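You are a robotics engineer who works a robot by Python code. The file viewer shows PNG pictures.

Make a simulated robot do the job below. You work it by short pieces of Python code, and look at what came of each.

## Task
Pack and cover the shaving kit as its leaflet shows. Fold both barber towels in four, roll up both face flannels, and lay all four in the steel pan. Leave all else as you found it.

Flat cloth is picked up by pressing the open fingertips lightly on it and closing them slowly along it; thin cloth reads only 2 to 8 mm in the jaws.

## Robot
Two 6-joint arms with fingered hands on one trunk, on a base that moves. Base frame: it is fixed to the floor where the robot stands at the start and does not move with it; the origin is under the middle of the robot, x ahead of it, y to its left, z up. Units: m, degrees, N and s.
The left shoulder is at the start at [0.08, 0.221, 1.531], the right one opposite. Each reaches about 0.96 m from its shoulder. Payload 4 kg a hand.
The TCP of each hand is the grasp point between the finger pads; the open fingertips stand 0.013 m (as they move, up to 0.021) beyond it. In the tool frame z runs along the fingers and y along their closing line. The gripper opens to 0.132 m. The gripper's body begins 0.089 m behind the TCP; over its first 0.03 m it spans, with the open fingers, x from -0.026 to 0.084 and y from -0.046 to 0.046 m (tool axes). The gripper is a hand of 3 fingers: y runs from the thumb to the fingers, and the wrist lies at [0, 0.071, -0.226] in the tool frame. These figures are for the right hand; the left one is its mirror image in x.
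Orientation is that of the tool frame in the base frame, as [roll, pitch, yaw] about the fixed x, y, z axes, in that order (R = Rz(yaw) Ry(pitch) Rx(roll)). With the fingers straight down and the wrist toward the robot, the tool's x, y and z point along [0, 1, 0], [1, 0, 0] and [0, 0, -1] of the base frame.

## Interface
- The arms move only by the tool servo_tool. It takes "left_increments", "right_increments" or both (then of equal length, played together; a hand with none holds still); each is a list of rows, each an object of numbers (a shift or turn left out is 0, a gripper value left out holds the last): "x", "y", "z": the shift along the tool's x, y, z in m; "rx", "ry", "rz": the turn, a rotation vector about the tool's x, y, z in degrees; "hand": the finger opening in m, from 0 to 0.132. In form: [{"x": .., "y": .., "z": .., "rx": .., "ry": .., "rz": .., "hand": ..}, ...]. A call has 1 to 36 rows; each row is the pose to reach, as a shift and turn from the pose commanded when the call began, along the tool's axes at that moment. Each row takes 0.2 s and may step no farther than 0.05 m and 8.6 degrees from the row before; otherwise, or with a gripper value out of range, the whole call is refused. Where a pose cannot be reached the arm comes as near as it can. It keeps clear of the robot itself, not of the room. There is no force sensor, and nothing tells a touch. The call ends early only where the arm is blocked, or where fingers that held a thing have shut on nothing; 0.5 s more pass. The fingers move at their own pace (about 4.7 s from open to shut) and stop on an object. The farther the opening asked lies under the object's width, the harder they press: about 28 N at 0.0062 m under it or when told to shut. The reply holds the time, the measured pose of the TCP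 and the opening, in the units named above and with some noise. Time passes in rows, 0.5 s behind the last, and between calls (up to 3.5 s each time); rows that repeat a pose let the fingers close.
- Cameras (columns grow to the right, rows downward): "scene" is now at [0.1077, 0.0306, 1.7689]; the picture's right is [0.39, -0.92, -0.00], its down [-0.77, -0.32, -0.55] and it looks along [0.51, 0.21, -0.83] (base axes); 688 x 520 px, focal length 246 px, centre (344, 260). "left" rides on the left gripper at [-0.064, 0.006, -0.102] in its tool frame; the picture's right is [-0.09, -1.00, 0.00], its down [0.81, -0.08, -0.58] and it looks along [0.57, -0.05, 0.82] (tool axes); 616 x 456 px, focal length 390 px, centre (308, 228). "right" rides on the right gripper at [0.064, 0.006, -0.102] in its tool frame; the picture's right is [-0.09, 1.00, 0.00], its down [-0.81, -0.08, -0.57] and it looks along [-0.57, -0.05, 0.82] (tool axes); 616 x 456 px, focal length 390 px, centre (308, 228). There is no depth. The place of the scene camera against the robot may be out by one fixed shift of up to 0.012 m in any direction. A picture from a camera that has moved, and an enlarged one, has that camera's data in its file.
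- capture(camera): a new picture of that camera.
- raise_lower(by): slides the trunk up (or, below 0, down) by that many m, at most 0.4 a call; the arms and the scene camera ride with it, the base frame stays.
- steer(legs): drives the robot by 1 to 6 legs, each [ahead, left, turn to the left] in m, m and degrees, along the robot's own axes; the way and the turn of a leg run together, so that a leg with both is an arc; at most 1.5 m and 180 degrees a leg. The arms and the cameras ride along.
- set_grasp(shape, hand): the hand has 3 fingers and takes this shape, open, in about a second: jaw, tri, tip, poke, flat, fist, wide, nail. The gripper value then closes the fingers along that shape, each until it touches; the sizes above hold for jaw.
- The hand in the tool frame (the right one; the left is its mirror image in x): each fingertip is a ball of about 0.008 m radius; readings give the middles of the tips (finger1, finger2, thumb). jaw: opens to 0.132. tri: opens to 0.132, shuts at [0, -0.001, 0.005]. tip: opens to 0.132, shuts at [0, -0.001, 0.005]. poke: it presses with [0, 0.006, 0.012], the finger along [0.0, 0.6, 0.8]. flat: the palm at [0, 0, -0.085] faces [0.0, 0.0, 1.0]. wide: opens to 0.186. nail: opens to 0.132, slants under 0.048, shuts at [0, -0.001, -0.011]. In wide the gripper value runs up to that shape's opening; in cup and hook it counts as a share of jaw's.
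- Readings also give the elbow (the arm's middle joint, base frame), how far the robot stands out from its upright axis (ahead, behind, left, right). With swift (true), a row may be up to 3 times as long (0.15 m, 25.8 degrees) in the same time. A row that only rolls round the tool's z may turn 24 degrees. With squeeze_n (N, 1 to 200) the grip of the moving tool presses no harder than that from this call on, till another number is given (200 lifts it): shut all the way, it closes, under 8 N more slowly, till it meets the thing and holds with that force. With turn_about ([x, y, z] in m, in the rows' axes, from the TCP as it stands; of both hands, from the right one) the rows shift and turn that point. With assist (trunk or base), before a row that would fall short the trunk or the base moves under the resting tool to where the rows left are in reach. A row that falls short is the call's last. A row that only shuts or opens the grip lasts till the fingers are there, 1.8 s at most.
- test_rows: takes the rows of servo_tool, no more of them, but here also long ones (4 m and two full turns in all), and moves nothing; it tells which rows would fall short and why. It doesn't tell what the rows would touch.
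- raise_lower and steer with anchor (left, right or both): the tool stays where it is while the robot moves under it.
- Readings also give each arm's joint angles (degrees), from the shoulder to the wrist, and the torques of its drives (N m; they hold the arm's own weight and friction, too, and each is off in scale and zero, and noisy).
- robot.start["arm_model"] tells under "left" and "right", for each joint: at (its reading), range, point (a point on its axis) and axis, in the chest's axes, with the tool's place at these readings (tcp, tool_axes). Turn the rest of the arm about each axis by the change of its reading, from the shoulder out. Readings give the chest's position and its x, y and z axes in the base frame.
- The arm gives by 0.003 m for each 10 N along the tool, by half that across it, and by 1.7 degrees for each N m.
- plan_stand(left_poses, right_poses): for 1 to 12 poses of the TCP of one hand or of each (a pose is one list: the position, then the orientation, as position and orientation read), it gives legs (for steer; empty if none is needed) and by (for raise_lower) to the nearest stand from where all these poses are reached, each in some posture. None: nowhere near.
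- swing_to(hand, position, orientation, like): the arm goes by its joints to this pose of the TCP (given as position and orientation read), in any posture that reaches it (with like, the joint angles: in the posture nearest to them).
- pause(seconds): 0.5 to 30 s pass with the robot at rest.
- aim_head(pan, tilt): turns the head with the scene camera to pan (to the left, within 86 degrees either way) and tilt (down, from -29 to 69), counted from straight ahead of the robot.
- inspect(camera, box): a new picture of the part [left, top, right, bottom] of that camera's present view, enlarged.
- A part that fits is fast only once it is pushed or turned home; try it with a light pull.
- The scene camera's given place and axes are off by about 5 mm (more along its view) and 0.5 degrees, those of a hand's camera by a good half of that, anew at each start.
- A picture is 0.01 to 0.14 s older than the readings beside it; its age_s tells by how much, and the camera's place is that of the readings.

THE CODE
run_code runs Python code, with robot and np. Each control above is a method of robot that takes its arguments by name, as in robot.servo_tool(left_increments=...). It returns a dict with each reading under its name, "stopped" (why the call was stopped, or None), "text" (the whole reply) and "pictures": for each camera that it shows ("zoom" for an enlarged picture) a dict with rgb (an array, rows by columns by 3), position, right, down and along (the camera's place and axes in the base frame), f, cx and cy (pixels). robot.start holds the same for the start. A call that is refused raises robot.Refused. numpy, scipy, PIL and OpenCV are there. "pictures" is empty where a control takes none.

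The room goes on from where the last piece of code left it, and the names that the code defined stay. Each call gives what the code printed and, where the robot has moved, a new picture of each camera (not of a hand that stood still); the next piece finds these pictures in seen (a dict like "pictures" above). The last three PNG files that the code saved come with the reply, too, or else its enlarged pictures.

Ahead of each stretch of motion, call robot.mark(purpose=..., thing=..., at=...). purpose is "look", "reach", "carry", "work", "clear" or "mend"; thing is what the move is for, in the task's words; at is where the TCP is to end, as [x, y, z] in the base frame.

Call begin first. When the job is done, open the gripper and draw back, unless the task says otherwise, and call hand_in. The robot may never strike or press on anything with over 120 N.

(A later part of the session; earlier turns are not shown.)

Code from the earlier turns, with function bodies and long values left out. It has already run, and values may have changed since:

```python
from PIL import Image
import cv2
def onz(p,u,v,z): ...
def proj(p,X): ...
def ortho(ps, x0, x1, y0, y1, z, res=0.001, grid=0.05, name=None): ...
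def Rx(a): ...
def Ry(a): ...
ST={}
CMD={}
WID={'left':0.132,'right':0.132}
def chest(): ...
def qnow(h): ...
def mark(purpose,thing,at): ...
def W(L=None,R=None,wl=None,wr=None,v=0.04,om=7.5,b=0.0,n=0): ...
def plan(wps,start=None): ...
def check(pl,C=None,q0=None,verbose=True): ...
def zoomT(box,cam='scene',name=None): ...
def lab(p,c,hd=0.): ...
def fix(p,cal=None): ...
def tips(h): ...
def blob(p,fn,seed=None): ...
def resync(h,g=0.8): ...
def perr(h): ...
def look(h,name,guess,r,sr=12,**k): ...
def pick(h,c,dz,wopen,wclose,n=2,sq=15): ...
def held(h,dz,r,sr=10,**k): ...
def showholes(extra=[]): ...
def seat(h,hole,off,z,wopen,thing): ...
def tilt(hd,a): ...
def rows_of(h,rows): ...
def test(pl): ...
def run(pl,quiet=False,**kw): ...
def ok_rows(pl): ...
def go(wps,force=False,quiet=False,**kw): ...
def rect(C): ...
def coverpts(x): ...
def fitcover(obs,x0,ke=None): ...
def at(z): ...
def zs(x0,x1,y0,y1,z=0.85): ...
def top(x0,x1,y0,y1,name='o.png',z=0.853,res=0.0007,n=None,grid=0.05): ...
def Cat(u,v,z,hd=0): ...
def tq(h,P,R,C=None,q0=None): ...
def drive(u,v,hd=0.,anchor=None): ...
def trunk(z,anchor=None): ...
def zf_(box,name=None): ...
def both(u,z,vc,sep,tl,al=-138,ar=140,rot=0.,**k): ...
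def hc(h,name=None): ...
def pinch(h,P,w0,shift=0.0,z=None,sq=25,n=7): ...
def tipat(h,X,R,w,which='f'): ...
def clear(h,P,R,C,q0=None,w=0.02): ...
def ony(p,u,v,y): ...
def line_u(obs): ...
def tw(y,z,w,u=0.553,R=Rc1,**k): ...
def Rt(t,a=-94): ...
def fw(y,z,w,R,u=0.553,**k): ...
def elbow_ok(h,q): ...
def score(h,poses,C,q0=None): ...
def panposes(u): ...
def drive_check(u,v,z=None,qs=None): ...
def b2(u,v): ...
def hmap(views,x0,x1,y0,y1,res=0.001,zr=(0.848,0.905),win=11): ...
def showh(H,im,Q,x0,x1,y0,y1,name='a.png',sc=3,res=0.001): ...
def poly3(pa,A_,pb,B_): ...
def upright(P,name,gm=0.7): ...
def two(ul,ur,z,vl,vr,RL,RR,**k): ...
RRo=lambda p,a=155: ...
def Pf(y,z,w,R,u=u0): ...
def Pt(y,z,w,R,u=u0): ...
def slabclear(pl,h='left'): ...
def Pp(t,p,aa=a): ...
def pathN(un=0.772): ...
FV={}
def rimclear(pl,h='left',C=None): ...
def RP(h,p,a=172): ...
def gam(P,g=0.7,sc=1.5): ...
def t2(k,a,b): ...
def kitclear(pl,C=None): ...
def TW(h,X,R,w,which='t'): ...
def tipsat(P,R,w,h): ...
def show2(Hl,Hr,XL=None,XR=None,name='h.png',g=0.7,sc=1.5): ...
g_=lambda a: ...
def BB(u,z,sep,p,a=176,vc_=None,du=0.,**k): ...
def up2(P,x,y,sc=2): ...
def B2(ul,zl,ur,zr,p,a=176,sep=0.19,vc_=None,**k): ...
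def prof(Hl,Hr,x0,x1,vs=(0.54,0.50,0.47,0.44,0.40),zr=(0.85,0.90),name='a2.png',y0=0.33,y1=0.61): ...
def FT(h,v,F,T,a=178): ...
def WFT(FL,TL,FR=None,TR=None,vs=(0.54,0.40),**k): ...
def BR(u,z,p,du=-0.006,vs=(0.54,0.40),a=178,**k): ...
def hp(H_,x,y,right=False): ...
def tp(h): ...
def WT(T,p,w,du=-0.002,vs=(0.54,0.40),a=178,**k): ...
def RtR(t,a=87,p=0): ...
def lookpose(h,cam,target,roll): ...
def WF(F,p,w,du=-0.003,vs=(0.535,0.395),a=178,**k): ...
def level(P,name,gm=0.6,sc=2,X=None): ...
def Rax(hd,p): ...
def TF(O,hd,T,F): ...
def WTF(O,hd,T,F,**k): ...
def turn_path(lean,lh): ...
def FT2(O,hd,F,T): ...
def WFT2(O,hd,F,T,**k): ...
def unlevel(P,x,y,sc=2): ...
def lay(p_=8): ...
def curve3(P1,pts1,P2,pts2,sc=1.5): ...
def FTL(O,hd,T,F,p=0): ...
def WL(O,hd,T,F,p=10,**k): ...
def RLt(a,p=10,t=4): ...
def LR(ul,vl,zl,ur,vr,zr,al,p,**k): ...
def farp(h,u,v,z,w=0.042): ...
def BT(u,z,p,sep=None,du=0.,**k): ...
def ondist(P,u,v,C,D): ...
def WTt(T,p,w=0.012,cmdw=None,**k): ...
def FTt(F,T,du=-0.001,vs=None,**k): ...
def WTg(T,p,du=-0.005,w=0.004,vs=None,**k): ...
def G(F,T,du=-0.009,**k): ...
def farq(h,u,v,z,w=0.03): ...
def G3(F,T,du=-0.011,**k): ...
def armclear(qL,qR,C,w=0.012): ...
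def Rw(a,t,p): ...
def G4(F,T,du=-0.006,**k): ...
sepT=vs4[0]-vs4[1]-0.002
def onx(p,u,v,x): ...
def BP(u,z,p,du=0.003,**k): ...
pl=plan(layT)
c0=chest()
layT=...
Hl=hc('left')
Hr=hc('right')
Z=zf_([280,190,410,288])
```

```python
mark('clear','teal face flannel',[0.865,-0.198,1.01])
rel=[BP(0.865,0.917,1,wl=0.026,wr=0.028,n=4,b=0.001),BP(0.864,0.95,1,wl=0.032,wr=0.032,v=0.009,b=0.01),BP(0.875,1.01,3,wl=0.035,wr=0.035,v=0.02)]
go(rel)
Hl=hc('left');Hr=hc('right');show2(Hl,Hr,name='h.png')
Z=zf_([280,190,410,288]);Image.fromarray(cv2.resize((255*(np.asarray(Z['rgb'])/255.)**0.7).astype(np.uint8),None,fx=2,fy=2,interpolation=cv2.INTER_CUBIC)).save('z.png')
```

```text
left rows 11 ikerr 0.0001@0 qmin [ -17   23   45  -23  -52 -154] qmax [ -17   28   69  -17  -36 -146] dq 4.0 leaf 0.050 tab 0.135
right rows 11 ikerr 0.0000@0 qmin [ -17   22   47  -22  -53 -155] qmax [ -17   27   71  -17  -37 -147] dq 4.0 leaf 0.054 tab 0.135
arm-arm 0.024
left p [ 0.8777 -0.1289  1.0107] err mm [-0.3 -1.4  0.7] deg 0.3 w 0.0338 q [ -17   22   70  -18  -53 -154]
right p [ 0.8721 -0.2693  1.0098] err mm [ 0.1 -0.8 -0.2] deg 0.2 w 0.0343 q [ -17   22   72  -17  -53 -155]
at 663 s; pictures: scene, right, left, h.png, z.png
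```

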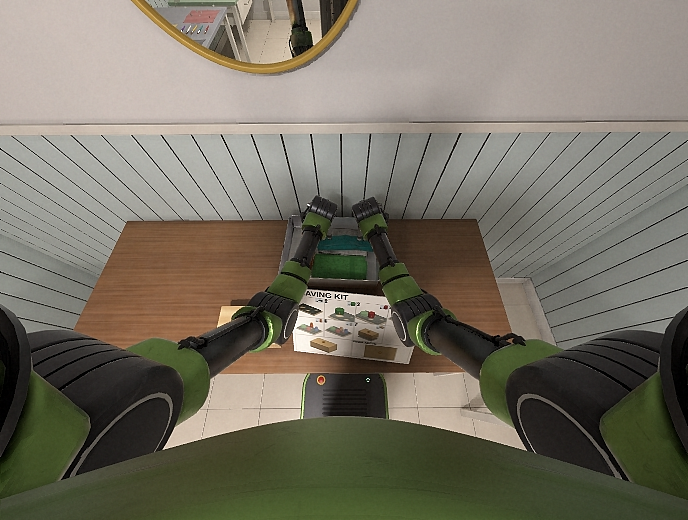

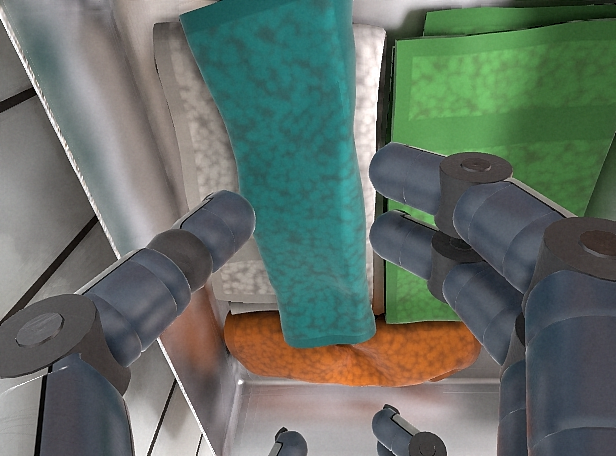

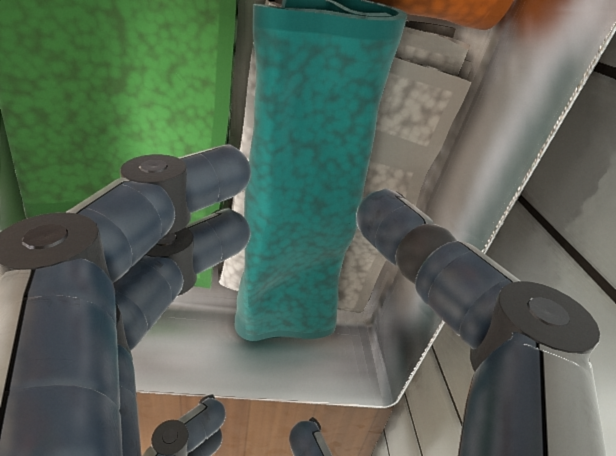

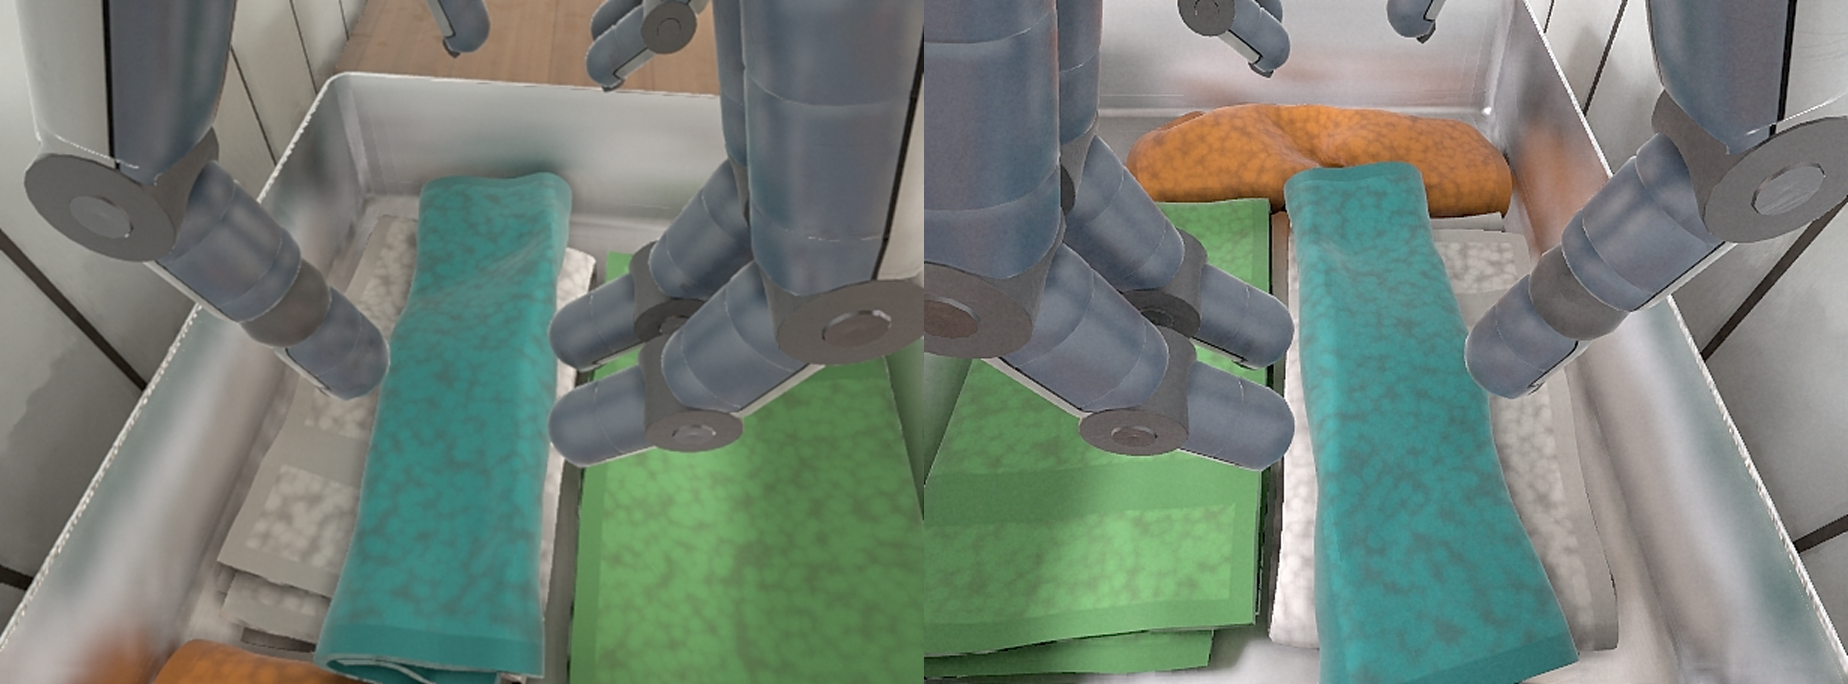

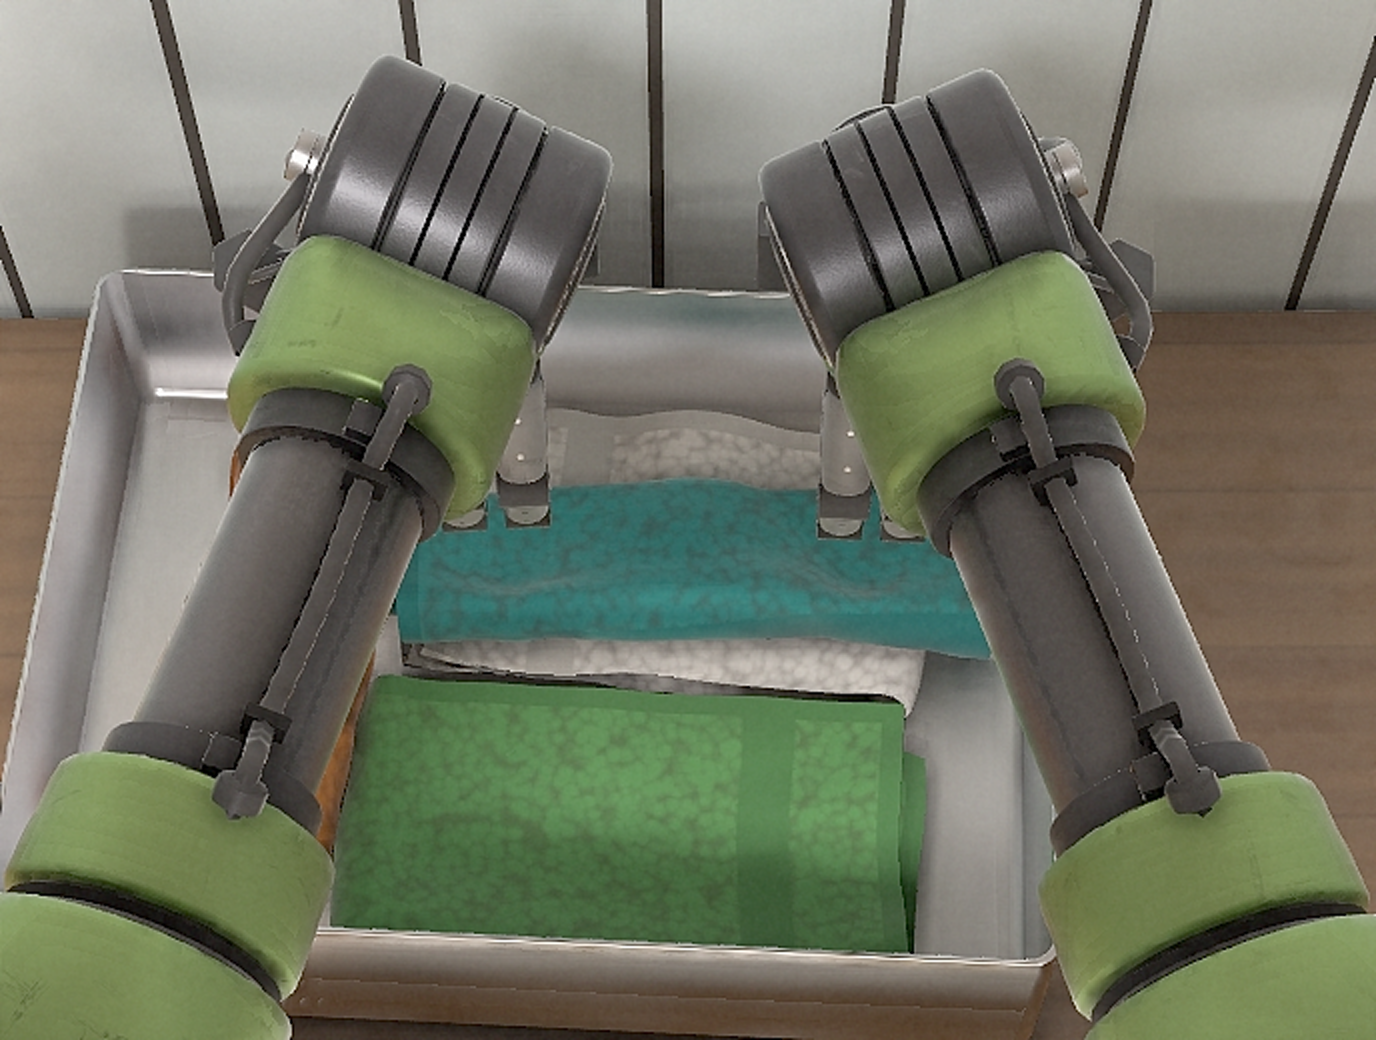

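```python
FV['teal_pan_l']=Hl;FV['teal_pan_r']=Hr;FV['teal_pan_z']=Z
a=ortho([Hl],0.80,1.02,-0.38,0.0,0.905,res=0.0004,grid=0.02,name='o1.png')
b=ortho([Hr],0.80,1.02,-0.38,0.0,0.905,res=0.0004,grid=0.02,name='o2.png')
E=fix(lab(zoomT([230,0,430,150],'left'),'left'));level(E,'e.png')
```

```text
at 663 s; pictures: o1.png, o2.png, e.png
```

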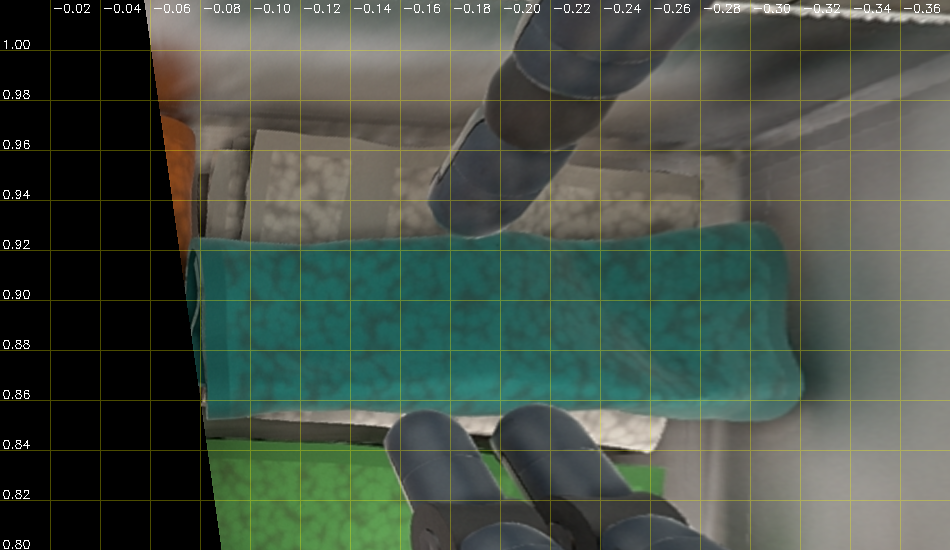

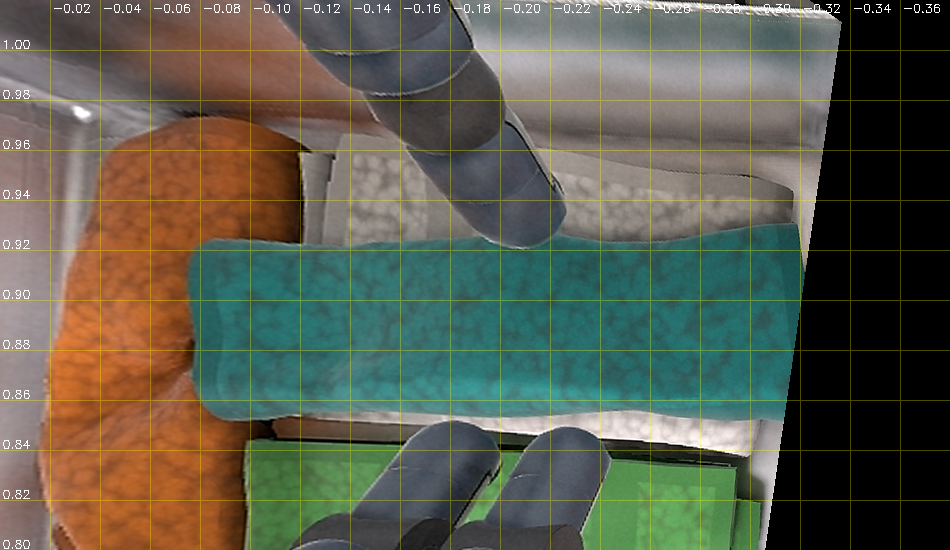

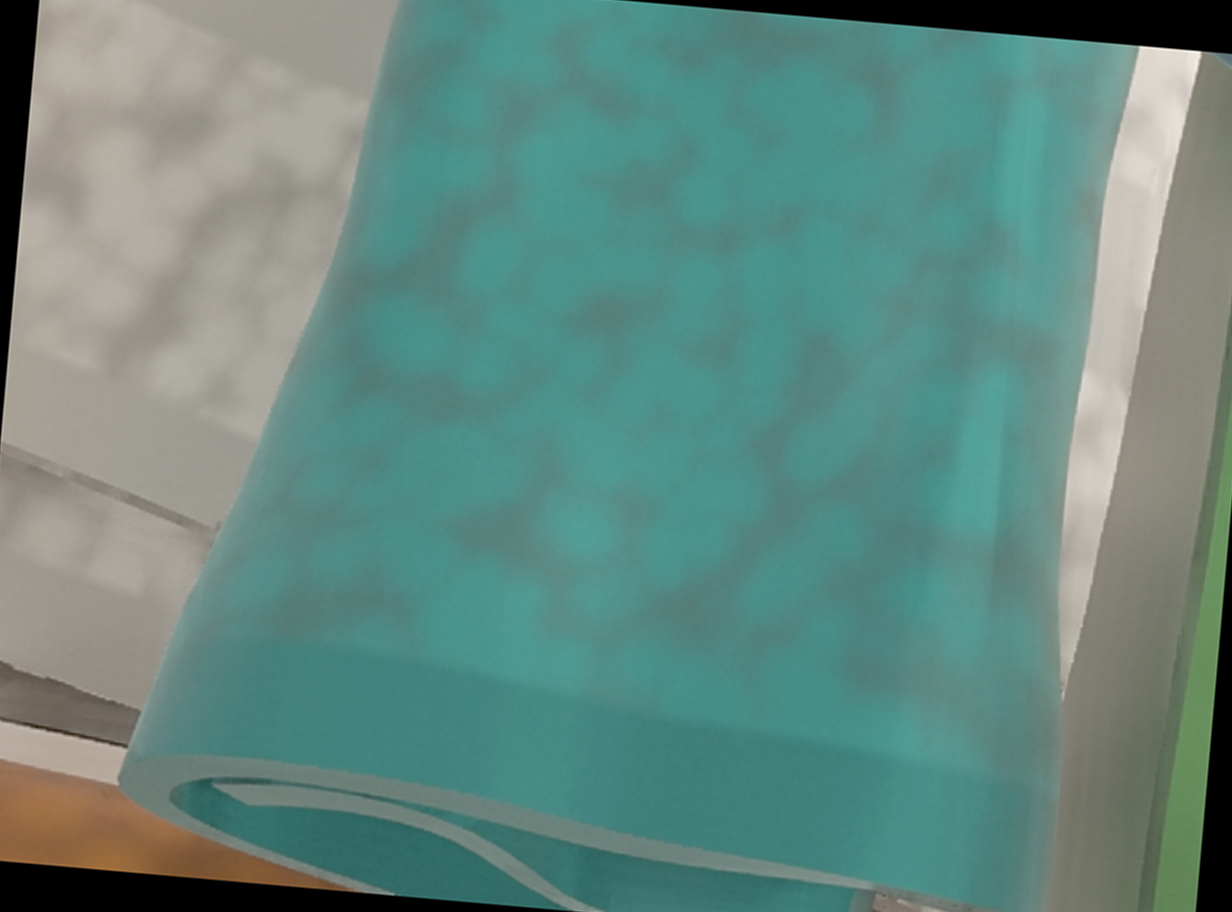

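```python
H_,im_,Q_=hmap([Hl,Hr],0.83,0.97,-0.33,-0.06,zr=(0.875,0.935))
showh(H_-0.03,im_,Q_,0.83,0.97,-0.33,-0.06,name='a.png')
for v in (-0.10,-0.14,-0.18,-0.22,-0.26,-0.29):
    j=int((-0.06-v)/0.001);print(v,[ (round(float(H_[int((0.97-u)/0.001),j]),3) if Q_[int((0.97-u)/0.001),j]>0.35 else None) for u in (0.86,0.87,0.88,0.89,0.90,0.91,0.92,0.935,0.945)])
def gam(P,g=0.7,sc=2): return cv2.resize((255*(np.asarray(P['rgb'])/255.)**g).astype(np.uint8),None,fx=sc,fy=sc,interpolation=cv2.INTER_CUBIC)
Image.fromarray(gam(FV['or_pan_r'])).save('b.png');Image.fromarray(gam(FV['or_pan_z'])).save('c.png');print(FV.keys())
```

```text
-0.1 [0.907, 0.908, 0.905, 0.904, 0.905, 0.905, 0.902, 0.886, 0.887]
-0.14 [0.893, 0.896, 0.9, 0.899, 0.899, 0.9, 0.896, 0.875, 0.875]
-0.18 [0.919, 0.908, 0.906, 0.906, 0.906, 0.905, 0.893, 0.895, 0.932]
-0.22 [None, 0.91, 0.907, 0.905, 0.903, 0.903, 0.891, 0.891, None]
-0.26 [0.898, 0.899, None, 0.898, 0.898, 0.897, 0.896, 0.881, 0.877]
-0.29 [None, 0.903, 0.901, 0.9, 0.9, 0.9, 0.899, 0.906, 0.882]
Traceback (most recent call last):
  File "code270", line 6, in <module>
    Image.fromarray(gam(FV['or_pan_r'])).save('b.png');Image.fromarray(gam(FV['or_pan_z'])).save('c.png');print(FV.keys())
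                                                                       ~~~^^^^^^^^^^^^^^^^
  File "code270", line 5, in gam
    def gam(P,g=0.7,sc=2): return cv2.resize((255*(np.asarray(P['rgb'])/255.)**g).astype(np.uint8),None,fx=sc,fy=sc,interpolation=cv2.INTER_CUBIC)
                                                              ~^^^^^^^
TypeError: tuple indices must be integers or slices, not str
at 663 s; pictures: a.png, b.png
```

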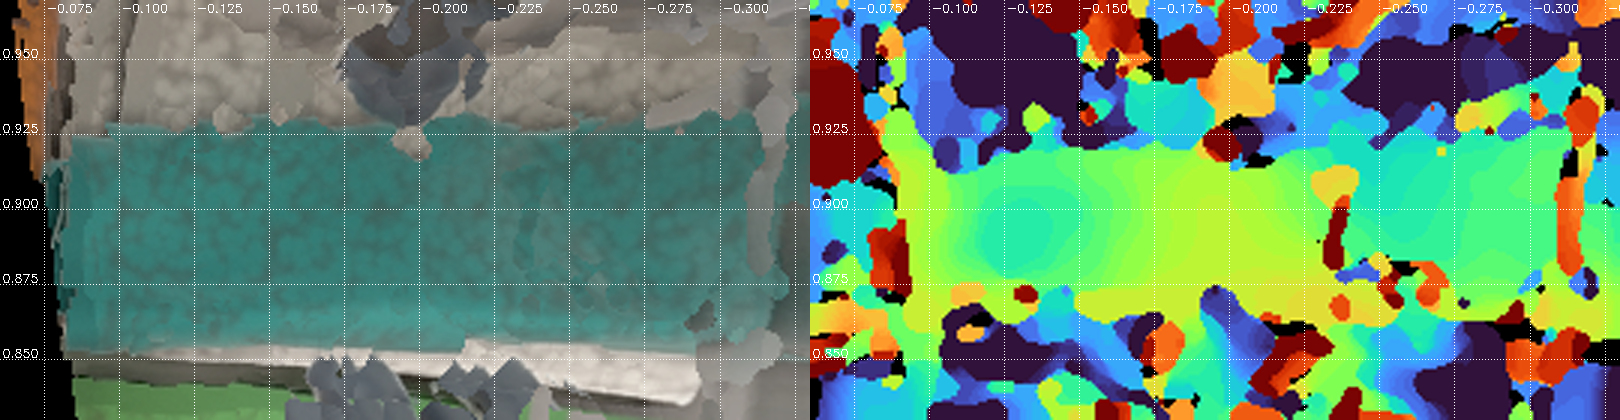

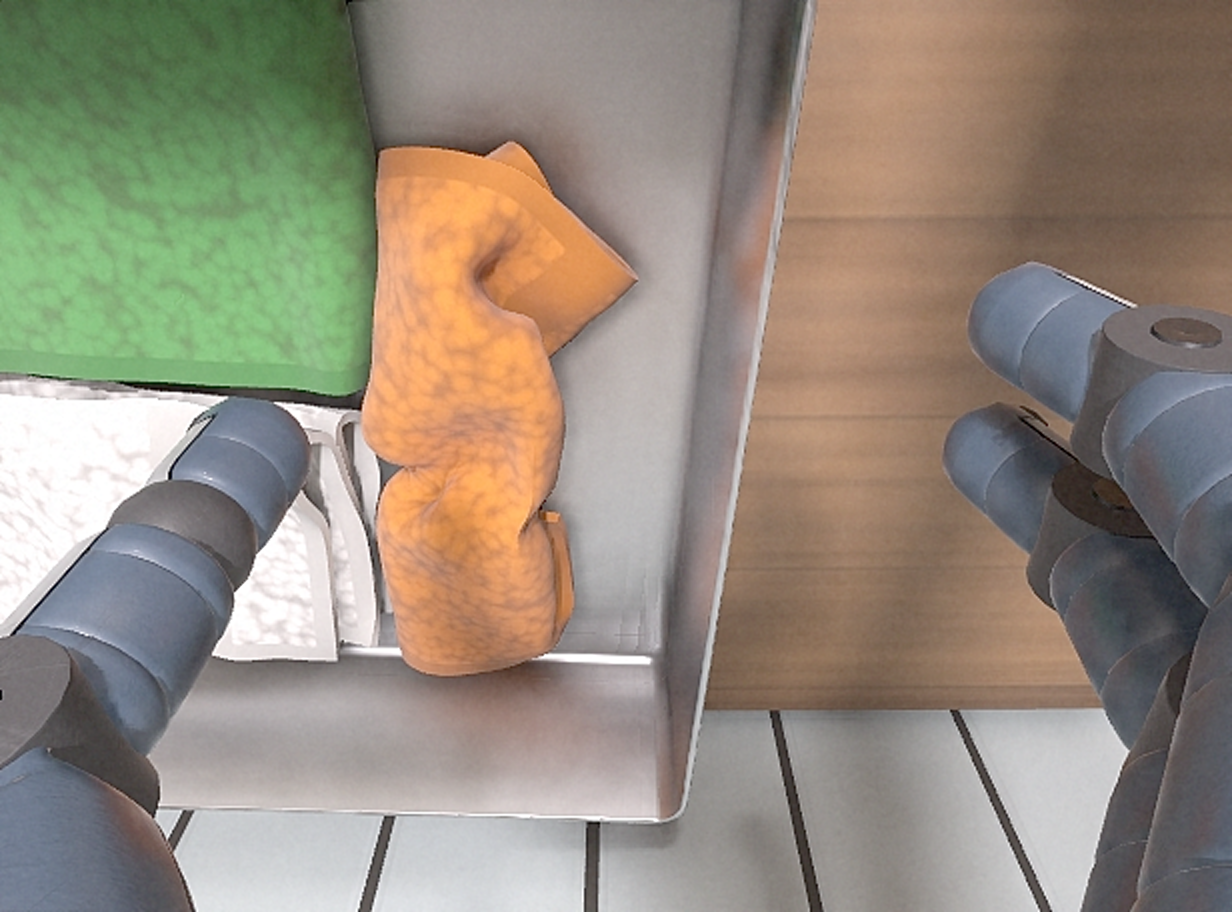

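```python
print({k:(type(v).__name__,len(v)) for k,v in FV.items()})
for i,P in enumerate(FV['or_pan_z']): Image.fromarray(gam(P,0.9)).save('c%d.png'%i)
P=FV['or_pan_s'];P=P if isinstance(P,dict) else P[0];Image.fromarray(gam(P,0.7)).save('d.png')
```

```text
{'s1_or': ('dict', 11), 's1_te': ('dict', 11), 'l1': ('dict', 11), 'r1': ('dict', 11), 's2_or': ('dict', 11), 's2_te': ('dict', 11), 'or_pan_r': ('dict', 11), 'or_pan_z': ('tuple', 2), 'teal_l2': ('dict', 11), 'teal_r2': ('dict', 11), 'or_pan_s': ('dict', 11), 'teal_pan_l': ('dict', 11), 'teal_pan_r': ('dict', 11), 'teal_pan_z': ('dict', 11)}
at 663 s; pictures: c0.png, c1.png, d.png
```

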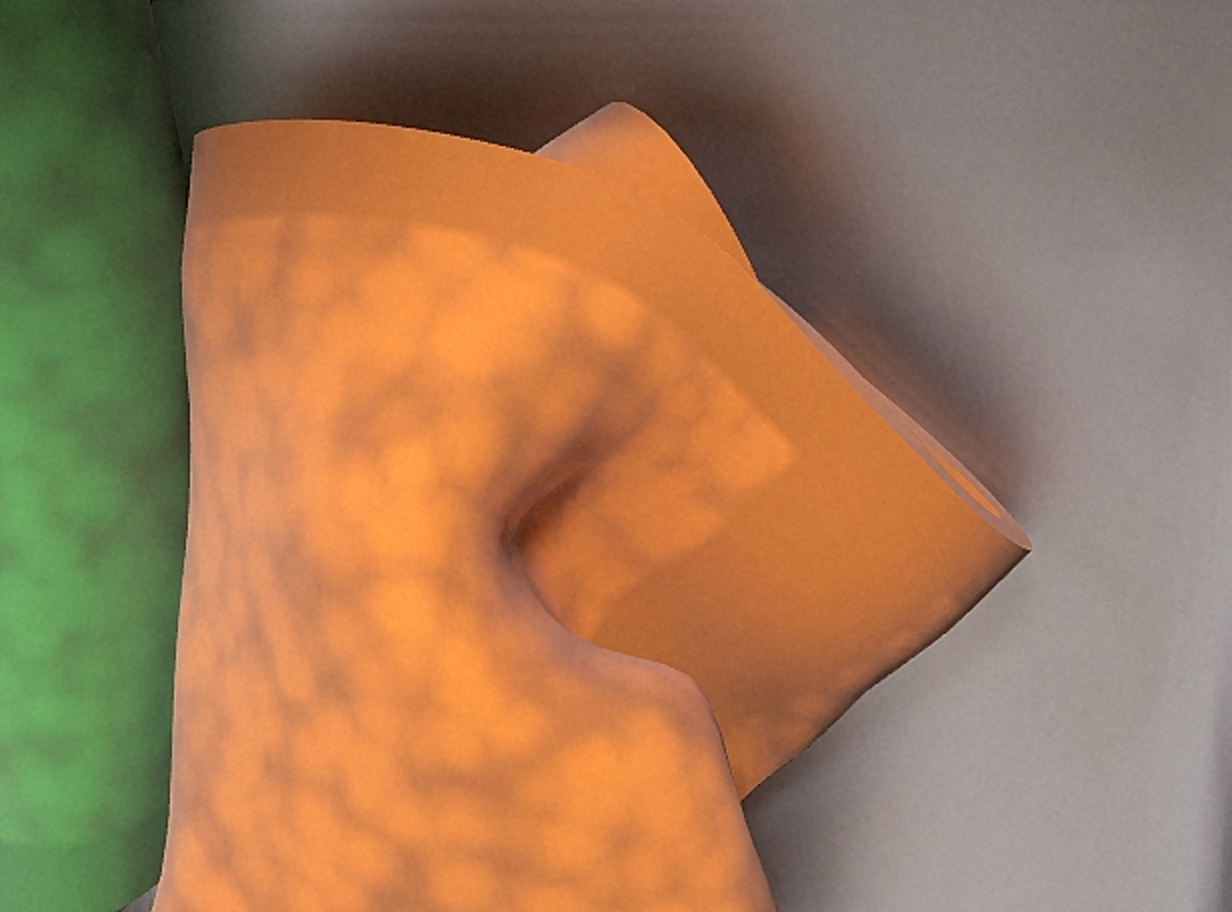

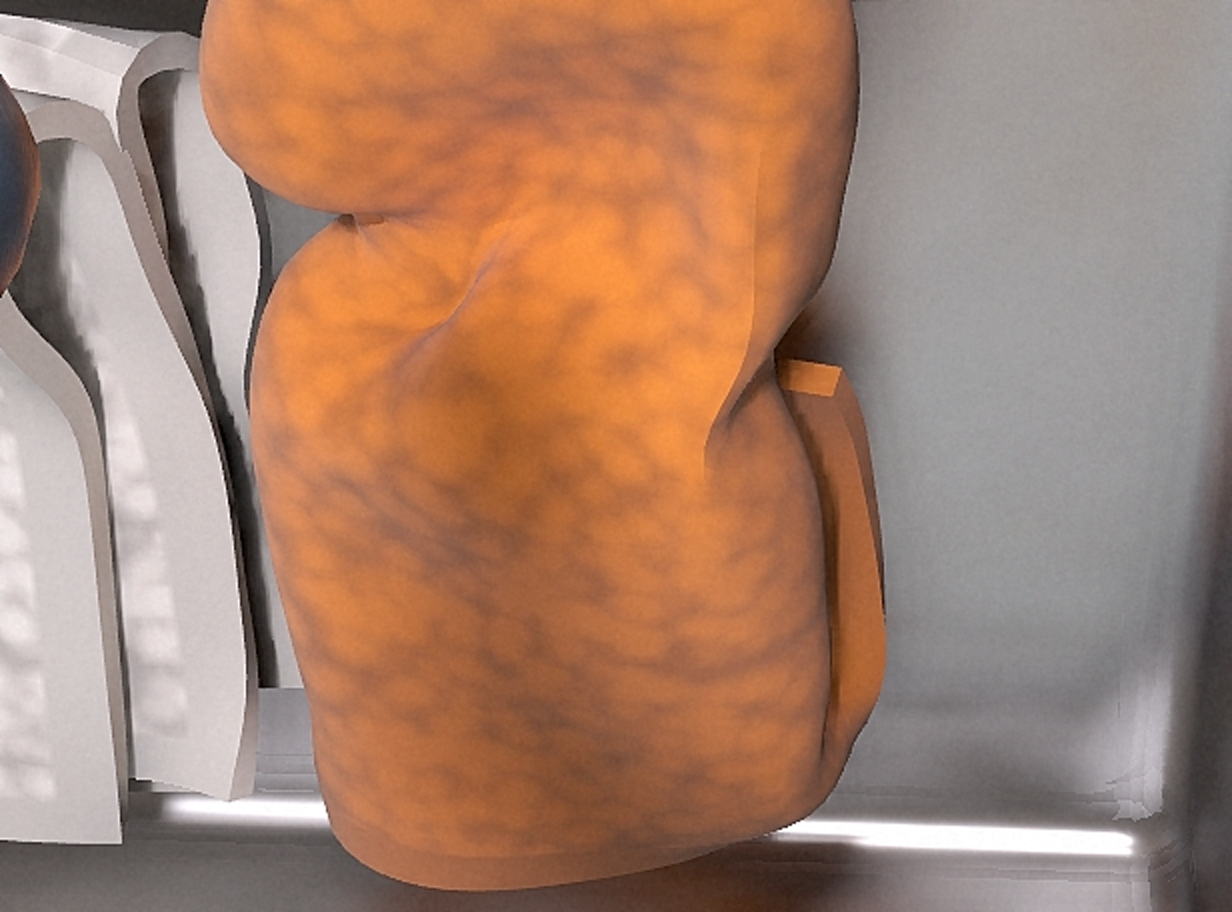

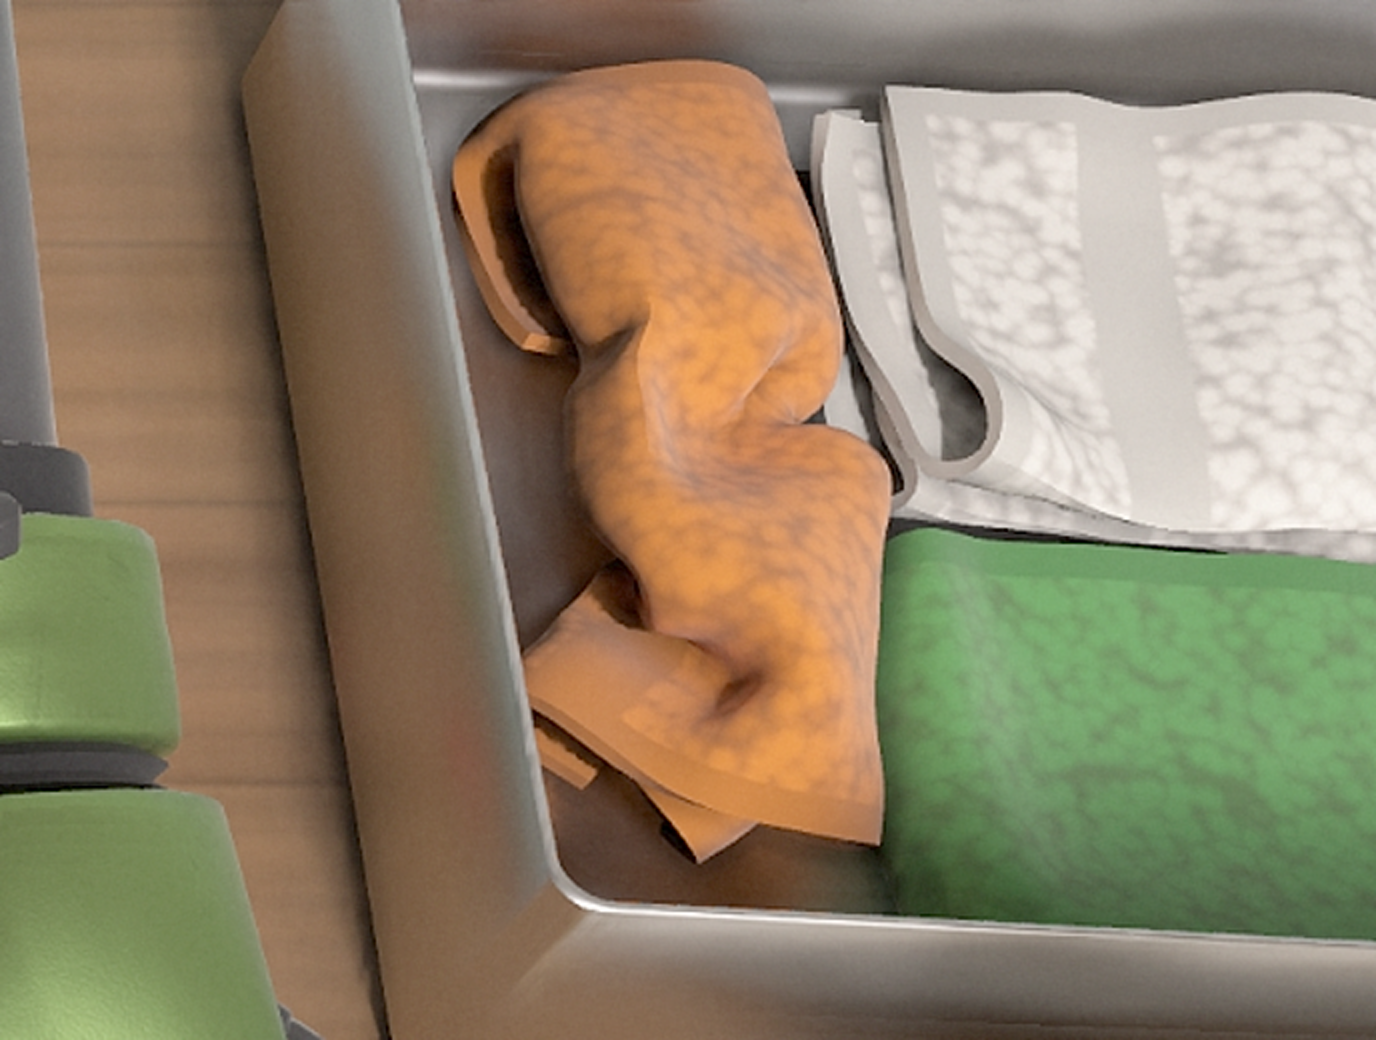

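```python
P=FV['or_pan_r']
for nm,(x,y),z in [('tip',(637,280),0.865),('apex',(550,355),0.862),('core',(513,142),0.868),('endR',(378,152),0.885),('dent',(480,280),0.88),('bulge',(563,420),0.875),('corner',(555,513),0.87),('farL',(572,610),0.87),('wallfloor',(688,400),0.853),('wallfloor2',(728,50),0.853),('rim',(757,330),0.94)]:
    print(nm,onz(P,x/2,y/2,z).round(3))
def RLf(p,t,a=177): return Rx(t)@RP('left',p,a)
print(RLf(0,10).round(2))
c0=chest()
for vs_ in (c0[0][1],-0.05,0.05):
  for p in (0,-10,-20,-28):
    out=[]
    for X in ([0.795,0.016,0.868],[0.77,-0.002,0.868]):
        q,e,d=clear('left',X,RLf(p,8),(np.array([c0[0][0],vs_,c0[0][2]]),c0[1]),q0=qnow('left'),w=0.07);out.append((q.round().astype(int).tolist(),round(e,3),round(d,3)))
    print(round(vs_,2),p,out)
```

```text
tip [0.81  0.027 0.865]
apex [ 0.84  -0.005  0.862]
core [ 0.764 -0.012  0.868]
endR [ 0.763 -0.05   0.885]
dent [ 0.804 -0.025  0.88 ]
bulge [ 0.86  -0.     0.875]
corner [ 0.907 -0.006  0.87 ]
farL [ 0.96  -0.001  0.87 ]
wallfloor [0.864 0.048 0.853]
wallfloor2 [0.74  0.056 0.853]
rim [0.797 0.057 0.94 ]
[[ 0.05 -1.    0.  ]
 [-0.98 -0.05  0.17]
 [-0.17 -0.01 -0.98]]
-0.19 0 [([-6, 12, 61, -21, -35, -161], 0.0, np.float64(-0.011)), ([-8, 8, 66, -23, -37, -157], 0.0, np.float64(-0.036))]
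-0.19 -10 [([-5, 19, 52, -17, -43, -164], 0.0, np.float64(0.008)), ([-8, 15, 59, -18, -46, -162], 0.0, np.float64(-0.01))]
-0.19 -20 [([-5, 29, 36, -15, -47, -165], 0.0, np.float64(0.046)), ([-7, 23, 46, -15, -51, -164], 0.0, np.float64(0.021))]
-0.19 -28 [([-4, 47, 2, -16, -39, -162], 0.012, np.float64(0.11)), ([-7, 34, 26, -14, -51, -163], 0.0, np.float64(0.059))]
-0.05 0 [([-23, 20, 50, -37, -40, -134], 0.0, np.float64(0.012)), ([-27, 16, 55, -37, -43, -131], 0.0, np.float64(-0.012))]
-0.05 -10 [([-22, 28, 38, -28, -44, -140], 0.0, np.float64(0.04)), ([-25, 24, 45, -28, -48, -139], 0.0, np.float64(0.019))]
-0.05 -20 [([-20, 47, 2, -26, -36, -139], 0.01, np.float64(0.101)), ([-23, 36, 24, -23, -47, -142], 0.0, np.float64(0.057))]
-0.05 -28 [([-19, 49, 2, -18, -43, -147], 0.034, np.float64(0.114)), ([-21, 48, 2, -19, -43, -144], 0.022, np.float64(0.098))]
0.05 0 [([-34, 34, 25, -49, -39, -112], 0.0, np.float64(0.033)), ([-37, 30, 33, -47, -44, -113], 0.0, np.float64(0.007))]
0.05 -10 [([-31, 47, 2, -41, -34, -117], 0.018, np.float64(0.074)), ([-34, 46, 3, -42, -36, -113], 0.008, np.float64(0.052))]
0.05 -20 [([-29, 49, 2, -25, -40, -132], 0.043, np.float64(0.1)), ([-32, 49, 2, -26, -41, -128], 0.033, np.float64(0.08))]
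0.05 -28 [([-28, 50, 2, -17, -46, -140], 0.064, np.float64(0.118)), ([-30, 50, 2, -18, -47, -137], 0.055, np.float64(0.098))]
at 663 s; pictures: none, as the robot has not moved
```

```python
def FT3(F,T,lean=0.):
    "left-hand pose and opening with the fingertips' middle at F and the thumb tip at T (3D); lean turns about the closing line"
    F=np.array(F,float);T=np.array(T,float);y=F-T;L=np.linalg.norm(y);y/=L
    z=np.array([0,0,-1.]);z-=y*(z@y);z/=np.linalg.norm(z);R=np.c_[np.cross(y,z),y,z]@Ry(lean)
    return ((F+T)/2-R@np.array([0,0,0.0045]),R),L-0.016
def W3(F,T,lean=0.,R=None,wr=None,**k):
    l,w=FT3(F,T,lean);return W(L=l,wl=w,R=R,wr=wr,**k)
def knuck(pl):
    "thumb knuckle's and fingers' outer reach"
    out=[]
    for p,R,w in pl['left']:
        e=np.interp(w,[0,0.035,0.07,0.1,0.132],[0.064,0.07,0.076,0.08,0.084]);k=p+R@np.array([0,-e,-0.045])
        out.append(round(float(0.061-(k[0]-0.712)*0.061-0.004-k[1]),3))
    return out
F0=np.array([0.787,-0.098,0.897]);T0=np.array([0.842,0.018,0.864])
parkR=([0.80,-0.40,1.17],RP('right',6,177))
hov=[W(L=([0.86,-0.10,1.03],FT3(F0,T0)[0][1]@np.eye(3)),n=1)]
hov=[W3(F0+[0,0,0.115],T0+[0,0,0.115],R=parkR,v=0.016,om=6.5,n=17)]
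pl=plan(hov);check(pl);print(FT3(F0,T0)[1],FT3(F0,T0)[0][1].round(2));qh=dict(check.q);st={h:pl[h][-1][:2] for h in pl}
push=[W3(F0,T0,v=0.014),W3([0.778,-0.085,0.895],[0.812,0.008,0.864],v=0.006,b=0.006),W3([0.772,-0.068,0.893],[0.792,-0.005,0.866],v=0.006)]
w_=WID['left'];WID['left']=FT3(F0,T0)[1];pl=plan(push,start=st);WID['left']=w_;check(pl,q0=qh);print(rimclear(pl));print(knuck(pl));print([round(r[2],3) for r in pl['left']])
```

```text
left rows 17 ikerr 0.0002@13 qmin [ -17   22   70  -25  -86 -150] qmax [  -8   23   71  -19  -54 -107] dq 3.0 leaf 0.079 tab 0.215
right rows 17 ikerr 0.0165@16 qmin [ -17   11   74  -16  -78 -172] qmax [  -3   21  113   -4  -54 -156] dq 3.0 leaf 0.080 tab 0.238
arm-arm 0.035
0.11655187663703596 [[ 0.9  -0.41 -0.11]
 [-0.43 -0.88 -0.22]
 [ 0.    0.25 -0.97]]
left rows 15 ikerr 0.0002@12 qmin [  -8   22   41  -27  -84 -106] qmax [ -4  28  69 -18 -64 -95] dq 5.0 leaf 0.033 tab 0.094
arm-arm 0.254
[(0.036, 9), (0.03, 9), (0.027, 9), (0.02, 7), (0.015, 7), (0.009, 5), (-0.001, 5), (-0.004, 5), (-0.003, 5), (-0.001, 5), (0.001, 5), (0.003, 5), (0.006, 5), (0.009, 5), (0.013, 5)]
[0.005, 0.005, 0.005, 0.005, 0.005, 0.005, 0.005, 0.005, 0.005, 0.005, 0.005, 0.004, 0.004, 0.004, 0.005]
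[np.float64(0.117), np.float64(0.117), np.float64(0.117), np.float64(0.117), np.float64(0.117), np.float64(0.117), np.float64(0.117), np.float64(0.117), np.float64(0.117), np.float64(0.109), np.float64(0.101), np.float64(0.093), np.float64(0.082), np.float64(0.069), np.float64(0.055)]
at 663 s; pictures: none, as the robot has not moved
```

```python
parkR=([0.83,-0.36,1.14],RP('right',6,166))
for ln in (-10,10,16):
    F0=np.array([0.790,-0.108,0.893]);T0=np.array([0.846,0.013,0.865])
    hov=[W3(F0+[0,0,0.115],T0+[0,0,0.115],ln,R=parkR,v=0.016,om=6.5,n=17)]
    pl=plan(hov);print('lean',ln,FT3(F0,T0,ln)[0][1][:,2].round(2));check(pl);qh=dict(check.q);st={h:pl[h][-1][:2] for h in pl}
    push=[W3(F0,T0,ln,v=0.014),W3([0.779,-0.095,0.892],[0.814,0.004,0.865],ln,v=0.006,b=0.006,n=4),W3([0.774,-0.072,0.891],[0.792,-0.008,0.869],ln,v=0.006,n=5)]
    w_=WID['left'];WID['left']=FT3(F0,T0)[1];pl=plan(push,start=st);WID['left']=w_;check(pl,q0=qh);print(rimclear(pl));print(knuck(pl));print([round(float(r[2]),3) for r in pl['left']])
```

```text
lean -10 [-0.24 -0.11 -0.96]
left rows 17 ikerr 0.0000@1 qmin [ -17   23   58  -30  -89 -150] qmax [ -11   30   69  -19  -54 -107] dq 4.0 leaf 0.080 tab 0.213
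right rows 17 ikerr 0.0002@1 qmin [ -17   14   73  -17  -74 -158] qmax [ -10   21  103  -16  -54 -155] dq 2.0 leaf 0.081 tab 0.236
arm-arm 0.029
left rows 18 ikerr 1.2320@14 qmin [ -19   30    2  -87  -87 -106] qmax [ -9 124  55 -30 -57 172] dq 257.0 leaf 0.092 tab 0.097
arm-arm 0.178
[(0.04, 9), (0.034, 9), (0.032, 9), (0.027, 7), (0.023, 7), (0.017, 5), (0.01, 5), (0.007, 5), (0.008, 5), (0.009, 5), (0.011, 5), (0.013, 5), (0.014, 5), (0.016, 5), (0.018, 5), (0.019, 5), (0.021, 5), (0.023, 5)]
[0.016, 0.016, 0.016, 0.016, 0.016, 0.016, 0.016, 0.016, 0.016, 0.016, 0.015, 0.015, 0.014, 0.014, 0.013, 0.012, 0.012, 0.011]
[0.12, 0.12, 0.12, 0.12, 0.12, 0.12, 0.12, 0.12, 0.12, 0.113, 0.106, 0.099, 0.092, 0.085, 0.077, 0.069, 0.062, 0.054]
lean 10 [ 0.07 -0.26 -0.96]
left rows 17 ikerr 0.0002@14 qmin [ -17   16   70  -26  -80 -150] qmax [  -9   22   80  -19  -54 -100] dq 4.0 leaf 0.068 tab 0.213
right rows 17 ikerr 0.0002@1 qmin [ -17   14   73  -17  -74 -158] qmax [ -10   21  103  -16  -54 -155] dq 2.0 leaf 0.081 tab 0.236
arm-arm 0.032
left rows 18 ikerr 0.0001@9 qmin [ -9  14  53 -29 -78 -99] qmax [ -6  20  77 -22 -61 -87] dq 4.0 leaf 0.002 tab 0.096
arm-arm 0.213
[(0.04, 9), (0.034, 9), (0.031, 7), (0.024, 7), (0.02, 7), (0.012, 5), (0.003, 5), (-0.001, 5), (0.0, 5), (0.002, 5), (0.004, 5), (0.006, 5), (0.008, 5), (0.01, 5), (0.012, 5), (0.012, 3), (0.012, 3), (0.011, 3)]
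[0.01, 0.01, 0.01, 0.01, 0.01, 0.01, 0.01, 0.01, 0.01, 0.01, 0.01, 0.01, 0.009, 0.009, 0.009, 0.008, 0.008, 0.008]
[0.12, 0.12, 0.12, 0.12, 0.12, 0.12, 0.12, 0.12, 0.12, 0.113, 0.106, 0.099, 0.092, 0.085, 0.077, 0.069, 0.062, 0.054]
lean 16 [ 0.17 -0.3  -0.94]
left rows 17 ikerr 0.0002@14 qmin [ -17   12   70  -25  -76 -150] qmax [ -8  22  84 -19 -53 -97] dq 4.0 leaf 0.059 tab 0.209
right rows 17 ikerr 0.0002@1 qmin [ -17   14   73  -17  -74 -158] qmax [ -10   21  103  -16  -54 -155] dq 2.0 leaf 0.081 tab 0.236
arm-arm 0.033
left rows 18 ikerr 0.0000@9 qmin [ -8  10  59 -29 -74 -96] qmax [ -6  16  81 -22 -57 -84] dq 4.0 leaf -0.007 tab 0.093
arm-arm 0.224
[(0.04, 9), (0.034, 9), (0.03, 7), (0.023, 7), (0.019, 7), (0.009, 5), (0.0, 5), (-0.003, 5), (-0.002, 5), (-0.0, 5), (0.002, 5), (0.004, 5), (0.003, 3), (0.003, 3), (0.003, 3), (0.003, 3), (0.003, 3), (0.004, 3)]
[0.009, 0.009, 0.009, 0.009, 0.009, 0.009, 0.009, 0.009, 0.009, 0.008, 0.008, 0.008, 0.008, 0.008, 0.008, 0.007, 0.007, 0.007]
[0.12, 0.12, 0.12, 0.12, 0.12, 0.12, 0.12, 0.12, 0.12, 0.113, 0.106, 0.099, 0.092, 0.085, 0.077, 0.069, 0.062, 0.054]
at 663 s; pictures: none, as the robot has not moved
```

```python
ln=-4
hov=[W3(F0+[0,0,0.115],T0+[0,0,0.115],ln,R=parkR,v=0.016,om=6.5,n=16)]
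pl=plan(hov);ok=check(pl);qh=dict(check.q);st={h:pl[h][-1][:2] for h in pl}
push=[W3(F0,T0,ln,v=0.014),W3([0.779,-0.095,0.892],[0.814,0.004,0.865],ln,v=0.006,b=0.006,n=4),W3([0.774,-0.072,0.891],[0.792,-0.008,0.869],ln,v=0.006,n=5)]
w_=WID['left'];WID['left']=FT3(F0,T0)[1];pl=plan(push,start=st);WID['left']=w_;ok2=check(pl,q0=qh);print(min(rimclear(pl)),min(knuck(pl)))
if ok and ok2:
    mark('reach','orange face flannel',FT3(F0,T0,ln)[0][0]);go(hov,quiet=True)
    Hl=hc('left');a=gam(Hl,0.85)
    for uv in proj(Hl,np.array([F0,T0,[0.814,0.004,0.865],[0.792,-0.008,0.869],[0.774,-0.072,0.891]])): cv2.circle(a,(int(uv[0]*2),int(uv[1]*2)),5,(255,0,255),-1)
    Image.fromarray(a[::-1,::-1]).save('h.png')
    Z=zf_([280,190,410,288]);Image.fromarray(gam(Z)).save('z.png')
```

```text
left rows 16 ikerr 0.0000@1 qmin [ -17   23   66  -29  -87 -150] qmax [ -10   25   69  -19  -54 -106] dq 4.0 leaf 0.079 tab 0.215
right rows 16 ikerr 0.0002@1 qmin [ -17   14   73  -17  -74 -158] qmax [ -10   21  103  -16  -54 -155] dq 3.0 leaf 0.081 tab 0.237
arm-arm 0.030
left rows 18 ikerr 0.0002@11 qmin [ -10   25   30  -32  -85 -104] qmax [ -7  35  63 -23 -64 -92] dq 7.0 leaf 0.039 tab 0.097
arm-arm 0.187
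(0.005, 5) 0.01
at 667 s; pictures: scene, right, left, h.png, z.png
```

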